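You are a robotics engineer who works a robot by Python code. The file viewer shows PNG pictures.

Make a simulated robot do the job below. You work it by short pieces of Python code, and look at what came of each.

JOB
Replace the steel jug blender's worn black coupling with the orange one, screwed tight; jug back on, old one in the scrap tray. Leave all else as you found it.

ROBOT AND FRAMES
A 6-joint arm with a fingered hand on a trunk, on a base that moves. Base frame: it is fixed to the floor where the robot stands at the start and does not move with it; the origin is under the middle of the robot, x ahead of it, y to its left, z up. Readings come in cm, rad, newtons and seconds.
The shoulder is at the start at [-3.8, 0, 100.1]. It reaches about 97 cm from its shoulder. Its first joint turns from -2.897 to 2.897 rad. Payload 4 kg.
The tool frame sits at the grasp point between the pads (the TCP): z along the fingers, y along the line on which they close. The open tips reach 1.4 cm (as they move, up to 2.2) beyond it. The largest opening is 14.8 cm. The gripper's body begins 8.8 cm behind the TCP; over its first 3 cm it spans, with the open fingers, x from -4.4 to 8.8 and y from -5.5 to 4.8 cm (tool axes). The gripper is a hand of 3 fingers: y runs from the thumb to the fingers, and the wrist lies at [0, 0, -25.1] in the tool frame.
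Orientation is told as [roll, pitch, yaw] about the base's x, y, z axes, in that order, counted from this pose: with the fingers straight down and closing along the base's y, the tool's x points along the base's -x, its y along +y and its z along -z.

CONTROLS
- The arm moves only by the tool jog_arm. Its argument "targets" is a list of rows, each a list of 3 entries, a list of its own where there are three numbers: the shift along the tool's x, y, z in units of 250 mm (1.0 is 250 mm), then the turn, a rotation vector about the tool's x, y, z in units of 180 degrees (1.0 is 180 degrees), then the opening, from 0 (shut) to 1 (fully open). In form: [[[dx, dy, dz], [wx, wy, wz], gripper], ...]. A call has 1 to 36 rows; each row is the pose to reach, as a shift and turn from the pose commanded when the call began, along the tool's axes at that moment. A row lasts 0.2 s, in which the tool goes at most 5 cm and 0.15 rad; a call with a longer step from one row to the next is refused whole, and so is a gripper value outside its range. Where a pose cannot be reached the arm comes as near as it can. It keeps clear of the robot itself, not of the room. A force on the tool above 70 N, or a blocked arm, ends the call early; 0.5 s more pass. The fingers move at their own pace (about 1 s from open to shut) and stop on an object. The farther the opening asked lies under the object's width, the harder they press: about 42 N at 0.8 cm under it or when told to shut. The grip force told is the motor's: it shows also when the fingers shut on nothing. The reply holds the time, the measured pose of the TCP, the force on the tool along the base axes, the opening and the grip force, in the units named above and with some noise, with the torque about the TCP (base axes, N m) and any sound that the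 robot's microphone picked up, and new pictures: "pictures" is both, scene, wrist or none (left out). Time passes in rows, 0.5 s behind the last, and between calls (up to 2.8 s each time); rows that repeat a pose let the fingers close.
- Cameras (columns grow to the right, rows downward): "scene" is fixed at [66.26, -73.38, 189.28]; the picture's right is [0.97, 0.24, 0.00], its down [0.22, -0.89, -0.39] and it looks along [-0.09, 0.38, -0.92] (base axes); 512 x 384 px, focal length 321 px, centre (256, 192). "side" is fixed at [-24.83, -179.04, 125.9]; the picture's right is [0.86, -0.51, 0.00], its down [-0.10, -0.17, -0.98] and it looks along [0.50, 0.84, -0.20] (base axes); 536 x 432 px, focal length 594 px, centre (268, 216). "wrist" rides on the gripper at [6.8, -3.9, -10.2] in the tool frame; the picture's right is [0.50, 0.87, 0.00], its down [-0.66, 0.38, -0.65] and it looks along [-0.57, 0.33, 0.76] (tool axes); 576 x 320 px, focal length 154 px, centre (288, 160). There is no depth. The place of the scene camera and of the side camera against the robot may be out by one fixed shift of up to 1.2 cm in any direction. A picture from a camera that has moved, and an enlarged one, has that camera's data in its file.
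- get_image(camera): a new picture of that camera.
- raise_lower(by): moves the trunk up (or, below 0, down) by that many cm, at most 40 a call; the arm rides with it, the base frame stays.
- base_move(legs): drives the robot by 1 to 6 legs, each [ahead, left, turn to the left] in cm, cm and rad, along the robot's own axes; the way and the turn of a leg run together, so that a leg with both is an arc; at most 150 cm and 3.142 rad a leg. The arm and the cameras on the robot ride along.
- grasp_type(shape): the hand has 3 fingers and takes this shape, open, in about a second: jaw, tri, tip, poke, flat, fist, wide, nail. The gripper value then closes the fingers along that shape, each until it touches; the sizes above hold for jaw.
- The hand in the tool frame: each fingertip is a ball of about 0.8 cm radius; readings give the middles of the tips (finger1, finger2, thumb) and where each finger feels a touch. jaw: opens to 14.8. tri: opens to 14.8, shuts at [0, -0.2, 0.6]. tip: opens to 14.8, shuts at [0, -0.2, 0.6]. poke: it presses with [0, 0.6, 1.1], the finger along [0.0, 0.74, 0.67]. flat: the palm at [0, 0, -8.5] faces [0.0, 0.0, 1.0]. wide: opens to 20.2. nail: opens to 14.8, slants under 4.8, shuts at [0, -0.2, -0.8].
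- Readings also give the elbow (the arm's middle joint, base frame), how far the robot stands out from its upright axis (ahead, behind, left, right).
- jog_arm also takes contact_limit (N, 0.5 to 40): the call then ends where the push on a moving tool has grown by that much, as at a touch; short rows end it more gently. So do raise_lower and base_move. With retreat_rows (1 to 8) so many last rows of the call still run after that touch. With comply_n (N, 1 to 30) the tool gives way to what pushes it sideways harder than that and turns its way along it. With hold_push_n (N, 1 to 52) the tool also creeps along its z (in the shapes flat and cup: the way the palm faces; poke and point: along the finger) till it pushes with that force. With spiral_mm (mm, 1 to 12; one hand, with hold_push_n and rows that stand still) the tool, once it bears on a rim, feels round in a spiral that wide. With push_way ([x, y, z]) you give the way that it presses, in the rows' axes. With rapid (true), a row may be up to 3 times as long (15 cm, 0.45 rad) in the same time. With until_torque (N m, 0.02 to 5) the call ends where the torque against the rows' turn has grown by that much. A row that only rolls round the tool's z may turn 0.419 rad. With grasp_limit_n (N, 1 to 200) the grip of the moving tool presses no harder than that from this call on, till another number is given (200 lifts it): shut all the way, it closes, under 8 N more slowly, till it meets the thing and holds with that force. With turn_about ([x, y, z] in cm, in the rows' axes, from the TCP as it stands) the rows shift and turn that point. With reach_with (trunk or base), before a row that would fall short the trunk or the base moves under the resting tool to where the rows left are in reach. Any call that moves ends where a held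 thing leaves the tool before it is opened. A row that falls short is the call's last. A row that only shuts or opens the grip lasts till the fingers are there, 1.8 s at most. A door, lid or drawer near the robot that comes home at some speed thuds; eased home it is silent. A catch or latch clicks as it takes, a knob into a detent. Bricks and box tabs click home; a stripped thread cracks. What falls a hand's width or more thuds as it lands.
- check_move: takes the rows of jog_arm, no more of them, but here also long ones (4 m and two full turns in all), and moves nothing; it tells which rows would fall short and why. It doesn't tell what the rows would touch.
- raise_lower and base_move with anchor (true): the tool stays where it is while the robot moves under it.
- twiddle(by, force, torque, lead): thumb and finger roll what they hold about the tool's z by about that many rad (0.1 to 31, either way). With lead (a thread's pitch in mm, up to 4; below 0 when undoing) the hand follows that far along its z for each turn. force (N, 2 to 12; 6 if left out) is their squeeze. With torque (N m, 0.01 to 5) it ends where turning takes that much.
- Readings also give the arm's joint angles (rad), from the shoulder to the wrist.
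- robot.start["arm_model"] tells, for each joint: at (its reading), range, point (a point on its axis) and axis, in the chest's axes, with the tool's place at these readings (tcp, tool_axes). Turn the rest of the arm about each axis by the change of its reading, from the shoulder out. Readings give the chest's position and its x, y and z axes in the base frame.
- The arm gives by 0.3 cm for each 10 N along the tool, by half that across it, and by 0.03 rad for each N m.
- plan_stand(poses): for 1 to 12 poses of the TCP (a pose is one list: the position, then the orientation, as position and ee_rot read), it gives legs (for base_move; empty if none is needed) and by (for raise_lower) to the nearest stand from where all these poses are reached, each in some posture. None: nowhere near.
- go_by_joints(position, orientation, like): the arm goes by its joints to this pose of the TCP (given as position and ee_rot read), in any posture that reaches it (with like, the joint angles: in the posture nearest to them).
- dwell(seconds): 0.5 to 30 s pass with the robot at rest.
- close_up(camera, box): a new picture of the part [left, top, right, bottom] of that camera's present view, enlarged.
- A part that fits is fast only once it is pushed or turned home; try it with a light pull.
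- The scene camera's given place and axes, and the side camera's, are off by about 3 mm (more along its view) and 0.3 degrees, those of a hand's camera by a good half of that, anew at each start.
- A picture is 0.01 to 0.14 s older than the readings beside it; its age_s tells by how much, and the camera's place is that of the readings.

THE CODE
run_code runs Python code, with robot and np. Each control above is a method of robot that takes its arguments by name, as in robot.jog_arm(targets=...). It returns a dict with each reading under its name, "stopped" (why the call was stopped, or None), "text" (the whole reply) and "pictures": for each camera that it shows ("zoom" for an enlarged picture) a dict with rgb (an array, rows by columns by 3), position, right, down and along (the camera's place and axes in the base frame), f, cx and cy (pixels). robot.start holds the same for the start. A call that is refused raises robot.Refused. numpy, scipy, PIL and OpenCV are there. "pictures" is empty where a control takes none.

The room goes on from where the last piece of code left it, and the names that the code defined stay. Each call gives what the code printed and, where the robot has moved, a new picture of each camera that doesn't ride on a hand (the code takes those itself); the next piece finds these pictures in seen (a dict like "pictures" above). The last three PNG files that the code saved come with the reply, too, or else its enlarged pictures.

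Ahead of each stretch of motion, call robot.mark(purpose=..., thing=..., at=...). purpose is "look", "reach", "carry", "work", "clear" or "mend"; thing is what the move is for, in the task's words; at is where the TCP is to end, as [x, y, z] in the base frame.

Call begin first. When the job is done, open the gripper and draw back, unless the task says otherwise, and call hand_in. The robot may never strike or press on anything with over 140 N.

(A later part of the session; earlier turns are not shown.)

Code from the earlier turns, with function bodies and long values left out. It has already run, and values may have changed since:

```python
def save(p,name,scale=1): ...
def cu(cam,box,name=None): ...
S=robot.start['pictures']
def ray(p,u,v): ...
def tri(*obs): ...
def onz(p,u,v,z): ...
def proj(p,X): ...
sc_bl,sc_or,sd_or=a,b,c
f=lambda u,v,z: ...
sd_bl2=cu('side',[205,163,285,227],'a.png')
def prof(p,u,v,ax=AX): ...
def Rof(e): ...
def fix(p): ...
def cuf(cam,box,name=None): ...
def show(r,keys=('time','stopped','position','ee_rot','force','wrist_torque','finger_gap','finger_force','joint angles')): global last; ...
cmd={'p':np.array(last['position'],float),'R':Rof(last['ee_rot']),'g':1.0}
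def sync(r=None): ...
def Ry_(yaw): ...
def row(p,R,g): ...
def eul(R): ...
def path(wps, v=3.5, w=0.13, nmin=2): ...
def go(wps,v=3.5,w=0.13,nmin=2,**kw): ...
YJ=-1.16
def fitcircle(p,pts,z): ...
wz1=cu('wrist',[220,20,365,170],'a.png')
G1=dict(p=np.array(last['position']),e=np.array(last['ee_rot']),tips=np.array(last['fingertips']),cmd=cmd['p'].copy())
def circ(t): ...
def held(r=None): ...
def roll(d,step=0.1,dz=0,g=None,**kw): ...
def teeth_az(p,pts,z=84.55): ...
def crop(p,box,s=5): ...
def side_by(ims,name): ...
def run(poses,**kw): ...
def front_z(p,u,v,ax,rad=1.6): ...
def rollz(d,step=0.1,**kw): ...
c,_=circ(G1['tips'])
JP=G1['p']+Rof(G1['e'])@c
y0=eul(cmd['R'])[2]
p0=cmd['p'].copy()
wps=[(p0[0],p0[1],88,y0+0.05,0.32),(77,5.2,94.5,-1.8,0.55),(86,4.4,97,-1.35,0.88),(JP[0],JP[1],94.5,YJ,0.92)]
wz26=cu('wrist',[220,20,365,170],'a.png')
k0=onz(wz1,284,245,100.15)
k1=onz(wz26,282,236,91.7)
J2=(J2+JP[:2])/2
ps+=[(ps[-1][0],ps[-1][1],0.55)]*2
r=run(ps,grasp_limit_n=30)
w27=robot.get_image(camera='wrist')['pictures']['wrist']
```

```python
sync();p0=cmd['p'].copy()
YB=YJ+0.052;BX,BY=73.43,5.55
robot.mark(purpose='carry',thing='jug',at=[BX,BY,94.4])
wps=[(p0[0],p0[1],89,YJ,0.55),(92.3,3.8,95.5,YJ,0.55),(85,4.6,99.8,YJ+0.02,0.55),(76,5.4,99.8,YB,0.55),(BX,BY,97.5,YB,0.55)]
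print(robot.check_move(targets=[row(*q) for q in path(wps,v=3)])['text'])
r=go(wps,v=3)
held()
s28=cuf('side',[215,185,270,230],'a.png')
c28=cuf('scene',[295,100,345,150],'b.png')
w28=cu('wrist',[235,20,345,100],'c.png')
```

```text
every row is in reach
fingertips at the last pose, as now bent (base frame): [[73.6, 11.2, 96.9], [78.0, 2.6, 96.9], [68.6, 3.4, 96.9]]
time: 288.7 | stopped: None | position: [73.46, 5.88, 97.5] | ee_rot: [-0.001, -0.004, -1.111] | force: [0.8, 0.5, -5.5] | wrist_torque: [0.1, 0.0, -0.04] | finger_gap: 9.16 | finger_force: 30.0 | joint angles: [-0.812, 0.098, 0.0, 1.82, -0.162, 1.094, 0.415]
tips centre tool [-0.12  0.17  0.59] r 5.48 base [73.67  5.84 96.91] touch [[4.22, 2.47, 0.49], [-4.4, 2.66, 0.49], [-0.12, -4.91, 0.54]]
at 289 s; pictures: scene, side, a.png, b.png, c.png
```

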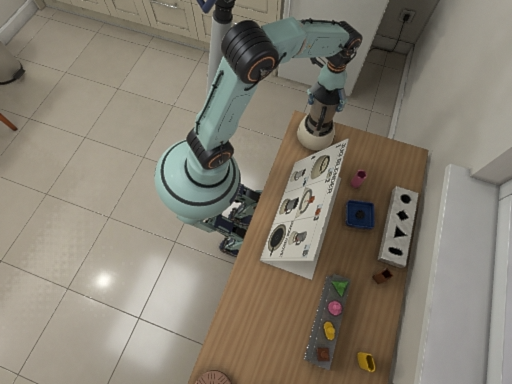

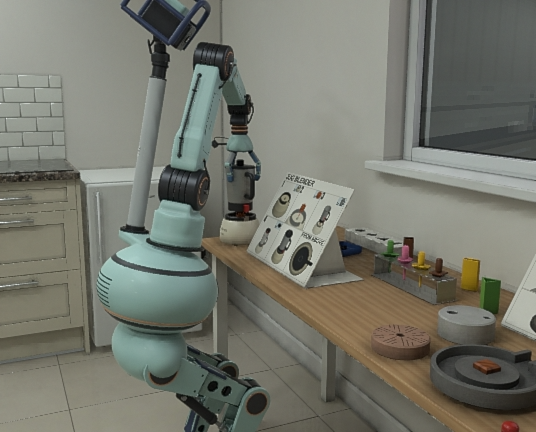

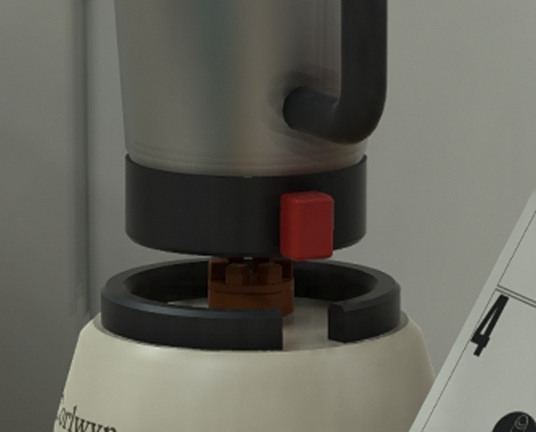

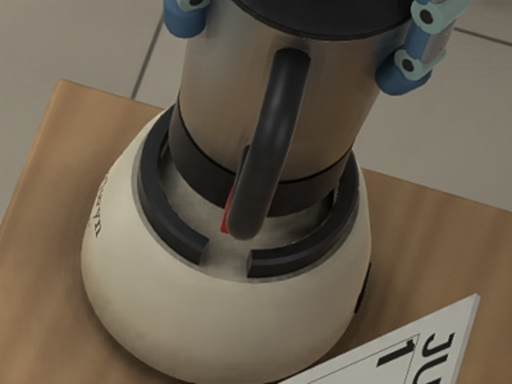

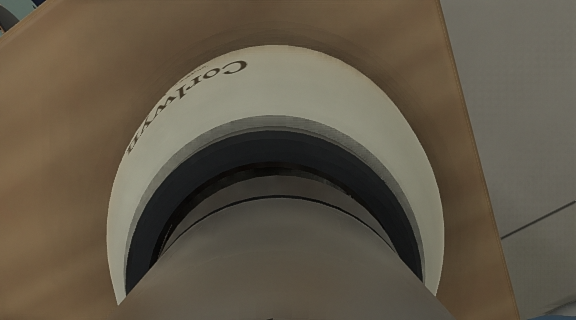

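```python
sync()
YB=-1.13
robot.mark(purpose='carry',thing='jug',at=[73.47,5.58,94.3])
r=go([(73.48,5.58,96.6,YB,0.55),(73.48,5.58,94.0,YB,0.55)],v=0.4,contact_limit=8)
held();print(r['text'])
s29=cuf('side',[215,185,270,230],'a.png')
c29=cuf('scene',[295,100,345,150],'b.png')
w29=cu('wrist',[235,20,345,100],'c.png')
```

```text
time: 291.1 | stopped: None | position: [73.54, 5.56, 94.43] | ee_rot: [0.002, 0.002, -1.128] | force: [-1.5, 2.6, 2.9] | wrist_torque: [0.17, -0.07, -0.04] | finger_gap: 9.1 | finger_force: 30.8 | joint angles: [-0.792, 0.122, 0.0, 1.885, -0.166, 0.998, 0.428]
tips centre tool [-0.13  0.17  0.56] r 5.49 base [73.75  5.52 93.87] touch [[4.44, 2.47, 0.5], [-4.41, 2.67, 0.54], [-0.11, -4.78, 0.5]]
time: 291.1
position: [73.54, 5.56, 94.43]
ee_rot: [0.002, 0.002, -1.128]
force: [-1.5, 2.6, 2.9]
wrist_torque: [0.17, -0.07, -0.04]
finger_gap: 9.1
finger_force: 30.8
shape: tip
fingertips: [[4.79, 2.6, 0.65], [-4.85, 2.97, 0.53], [0.0, -5.31, 0.51]]
touch: [[4.44, 2.47, 0.5], [-4.41, 2.67, 0.54], [-0.11, -4.78, 0.5]]
joint angles: [-0.792, 0.122, 0.0, 1.885, -0.166, 0.998, 0.428]
elbow: [53.11, -18.18, 134.49]
joints allow a turn about the tool's z of: [2.443, -3.316]
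trunk travel left (down, up): [-15.0, 16.7]
robot x, y, heading: [43.45, -23.78, -0.005]
stands out: [36.8, 31.6, 37.5, 26.0]
chest position: [36.98, -23.83, 100.68]
chest axes: [[0.9806, -0.0015, -0.1958], [0.0015, 1.0, -0.0001], [0.1958, -0.0001, 0.9806]]
at 291 s; pictures: scene, side, a.png, b.png, c.png
```

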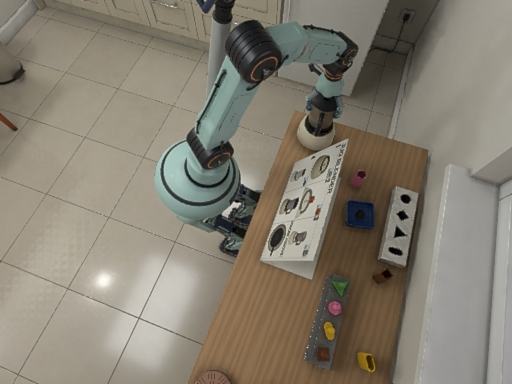

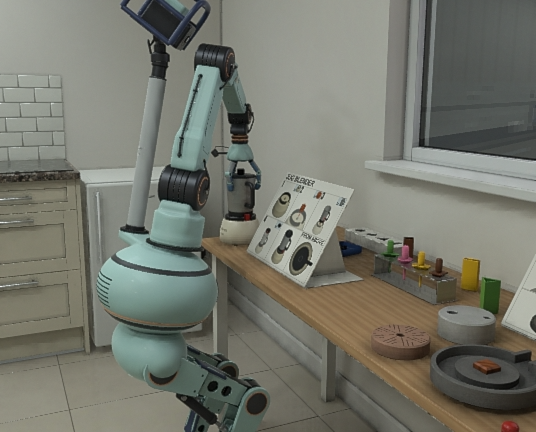

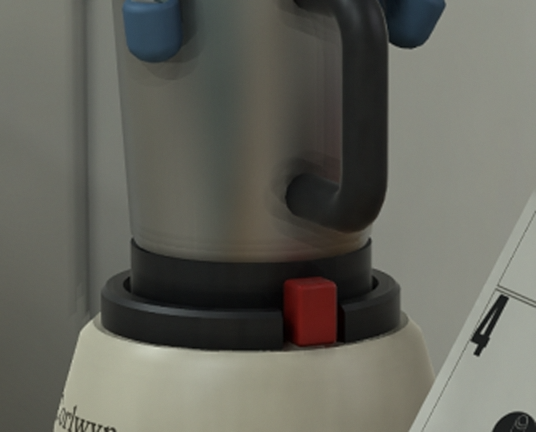

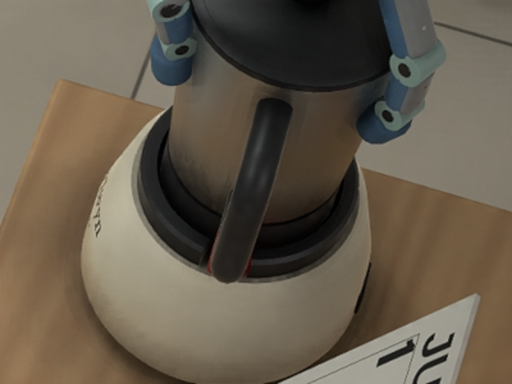

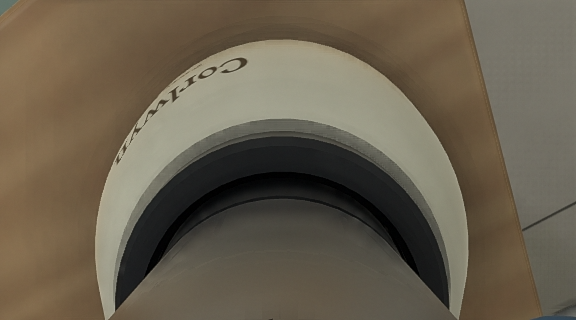

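```python
robot.mark(purpose='clear',thing='jug',at=[73.5,5.6,110])
p0=cmd['p'].copy();R_=cmd['R'].copy()
r=run([(p0+[0,0,0.1],R_,0.75),(p0+[0,0,0.25],R_,0.9),(p0+[0,0,0.5],R_,0.95)])
wps=[(p0[0],p0[1],103,YB,0.95),(73.5,5.6,111,YB,1.0)]
print(robot.check_move(targets=[row(*q) for q in path(wps,v=3.5)])['text'])
r=go(wps,v=3.5)
e1=cuf('side',[205,163,285,227])
e2=cuf('scene',[280,85,365,160])
side_by([crop(sd_bl2,(100,0,436,432),2),crop(e1,(100,0,436,432),2)],'a.png')
side_by([crop(sc_bl,(80,0,420,384),2),crop(e2,(80,0,420,384),2)],'b.png')
now=robot.get_image(camera='scene')['pictures']['scene']
side_by([crop(S['scene'],(180,70,440,384),2),crop(now,(180,70,440,384),2)],'c.png')
```

```text
time: 293.9 | stopped: None | position: [73.43, 5.36, 94.54] | ee_rot: [0.002, 0.002, -1.128] | force: [-0.7, 0.2, 0.4] | wrist_torque: [0.0, 0.0, 0.01] | finger_gap: 13.86 | finger_force: 0.1 | joint angles: [-0.792, 0.119, 0.0, 1.883, -0.166, 1.005, 0.426]
every row is in reach
fingertips at the last pose, as now bent (base frame): [[74.1, 13.3, 110.4], [79.9, 1.0, 110.4], [66.4, 2.2, 110.4]]
time: 296.0 | stopped: None | position: [73.38, 5.68, 110.98] | ee_rot: [0.0, 0.0, -1.128] | force: [0.1, 0.0, 0.0] | wrist_torque: [0.01, 0.03, 0.01] | finger_gap: 14.75 | finger_force: 0.1 | joint angles: [-0.855, 0.023, 0.0, 1.525, -0.148, 1.463, 0.415]
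at 296 s; pictures: scene, side, a.png, b.png, c.png
```

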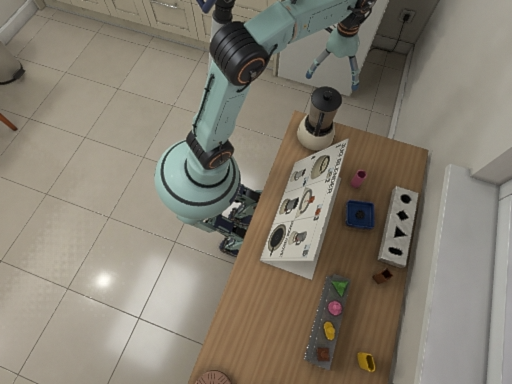

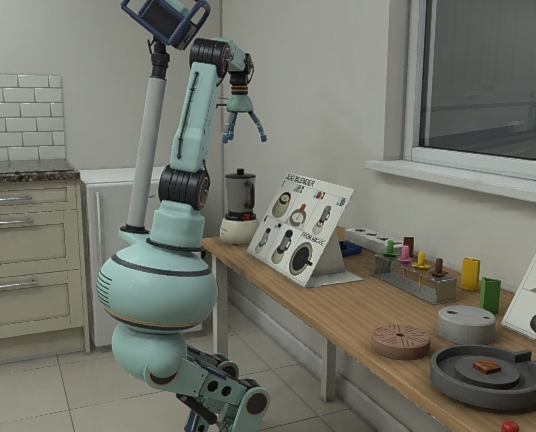

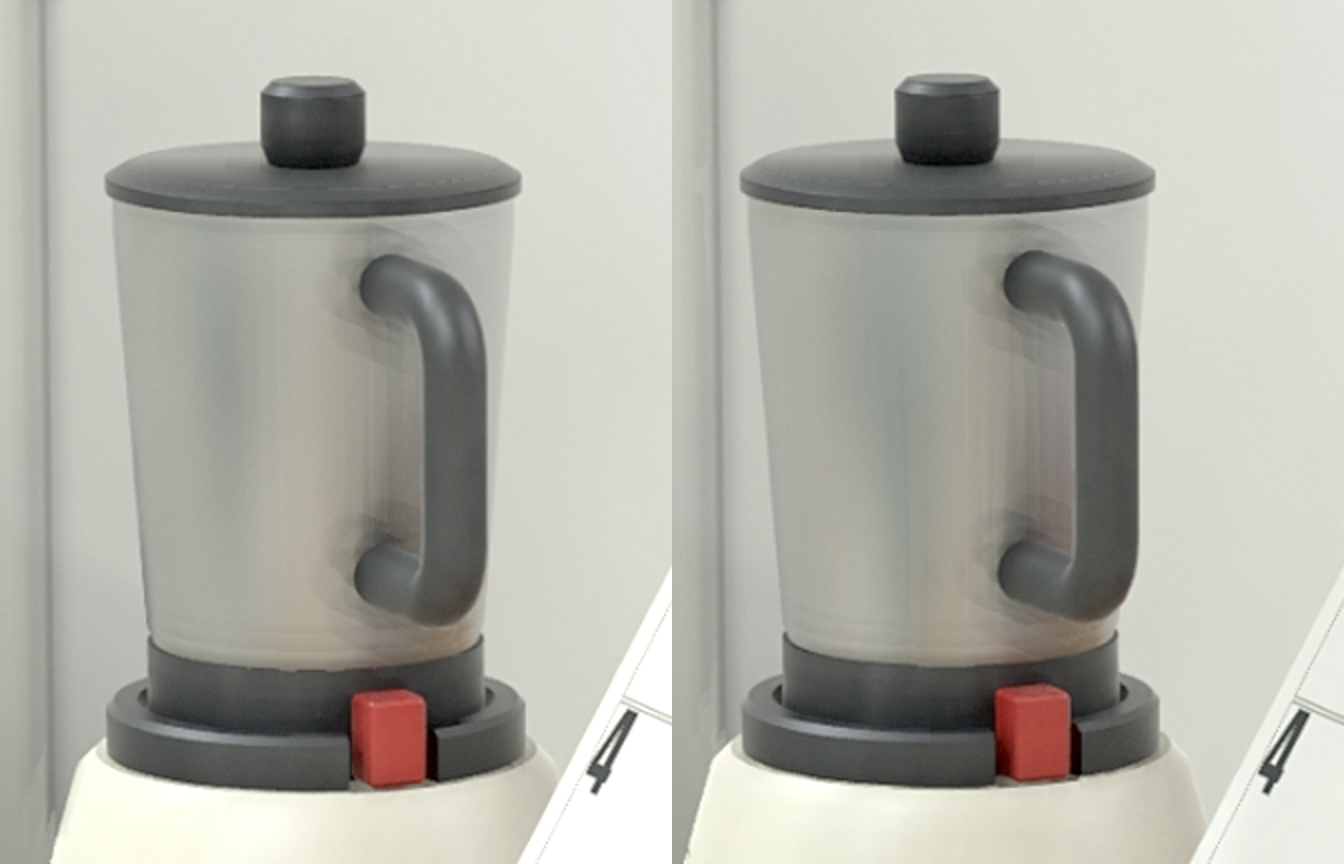

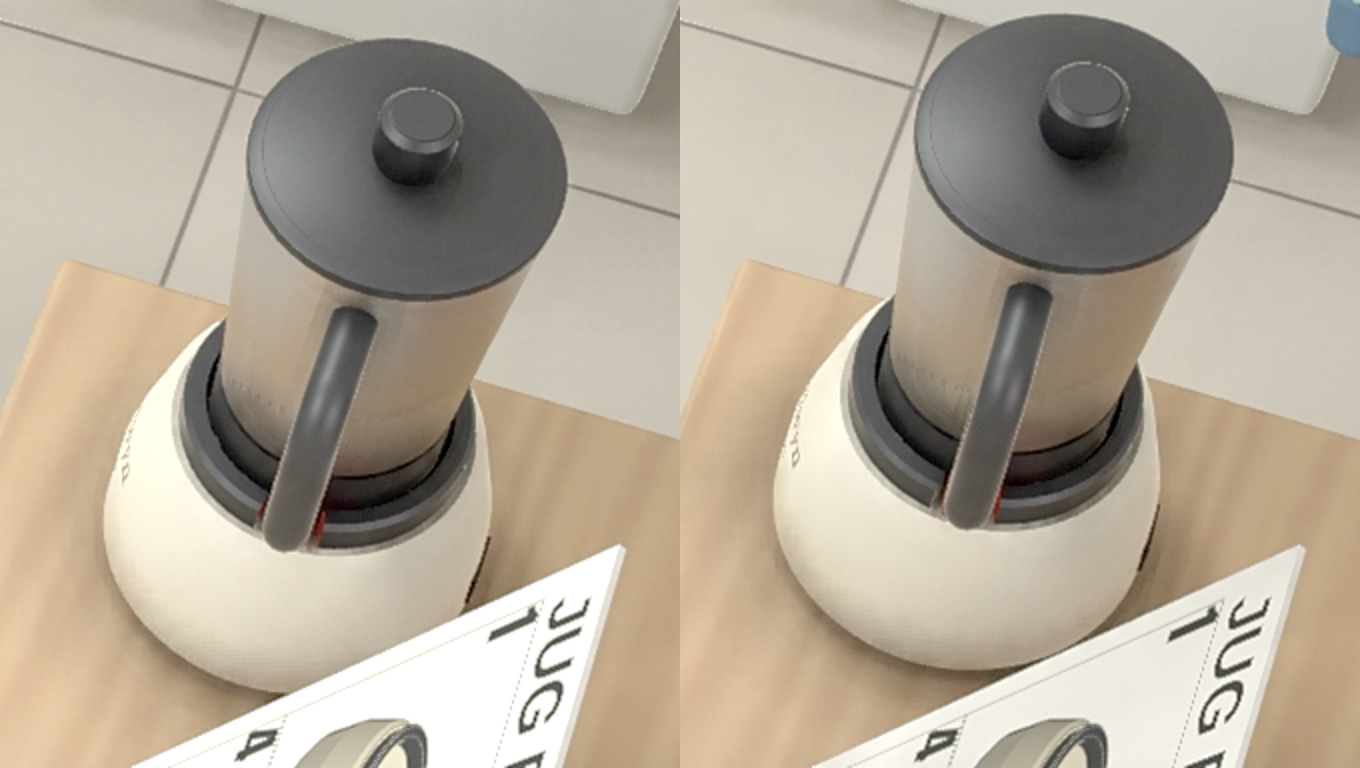

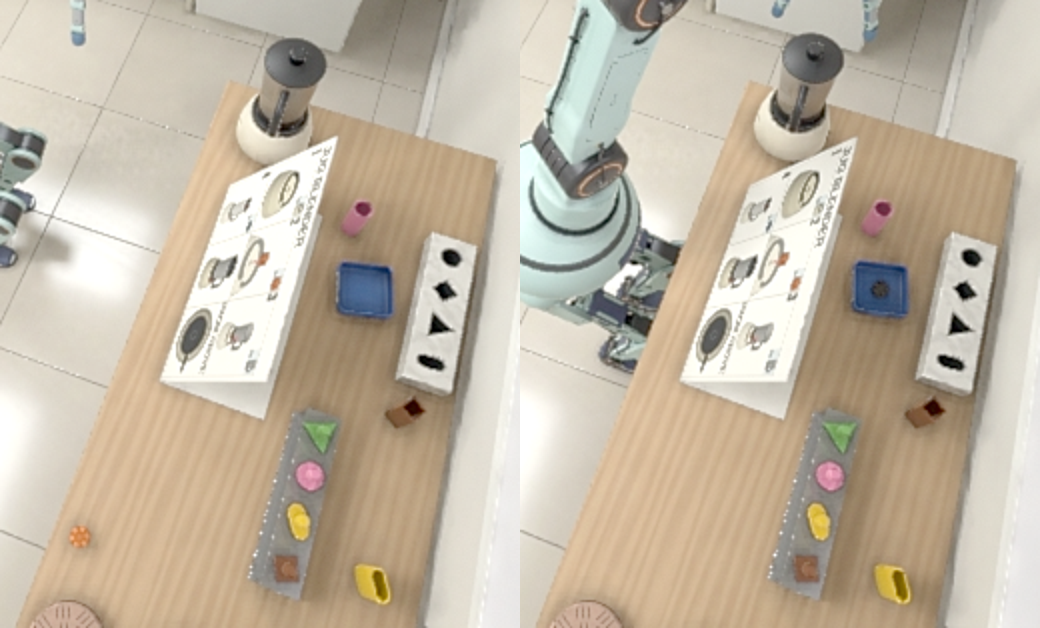

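Request:
hand_in()

```text
Handed in.
```

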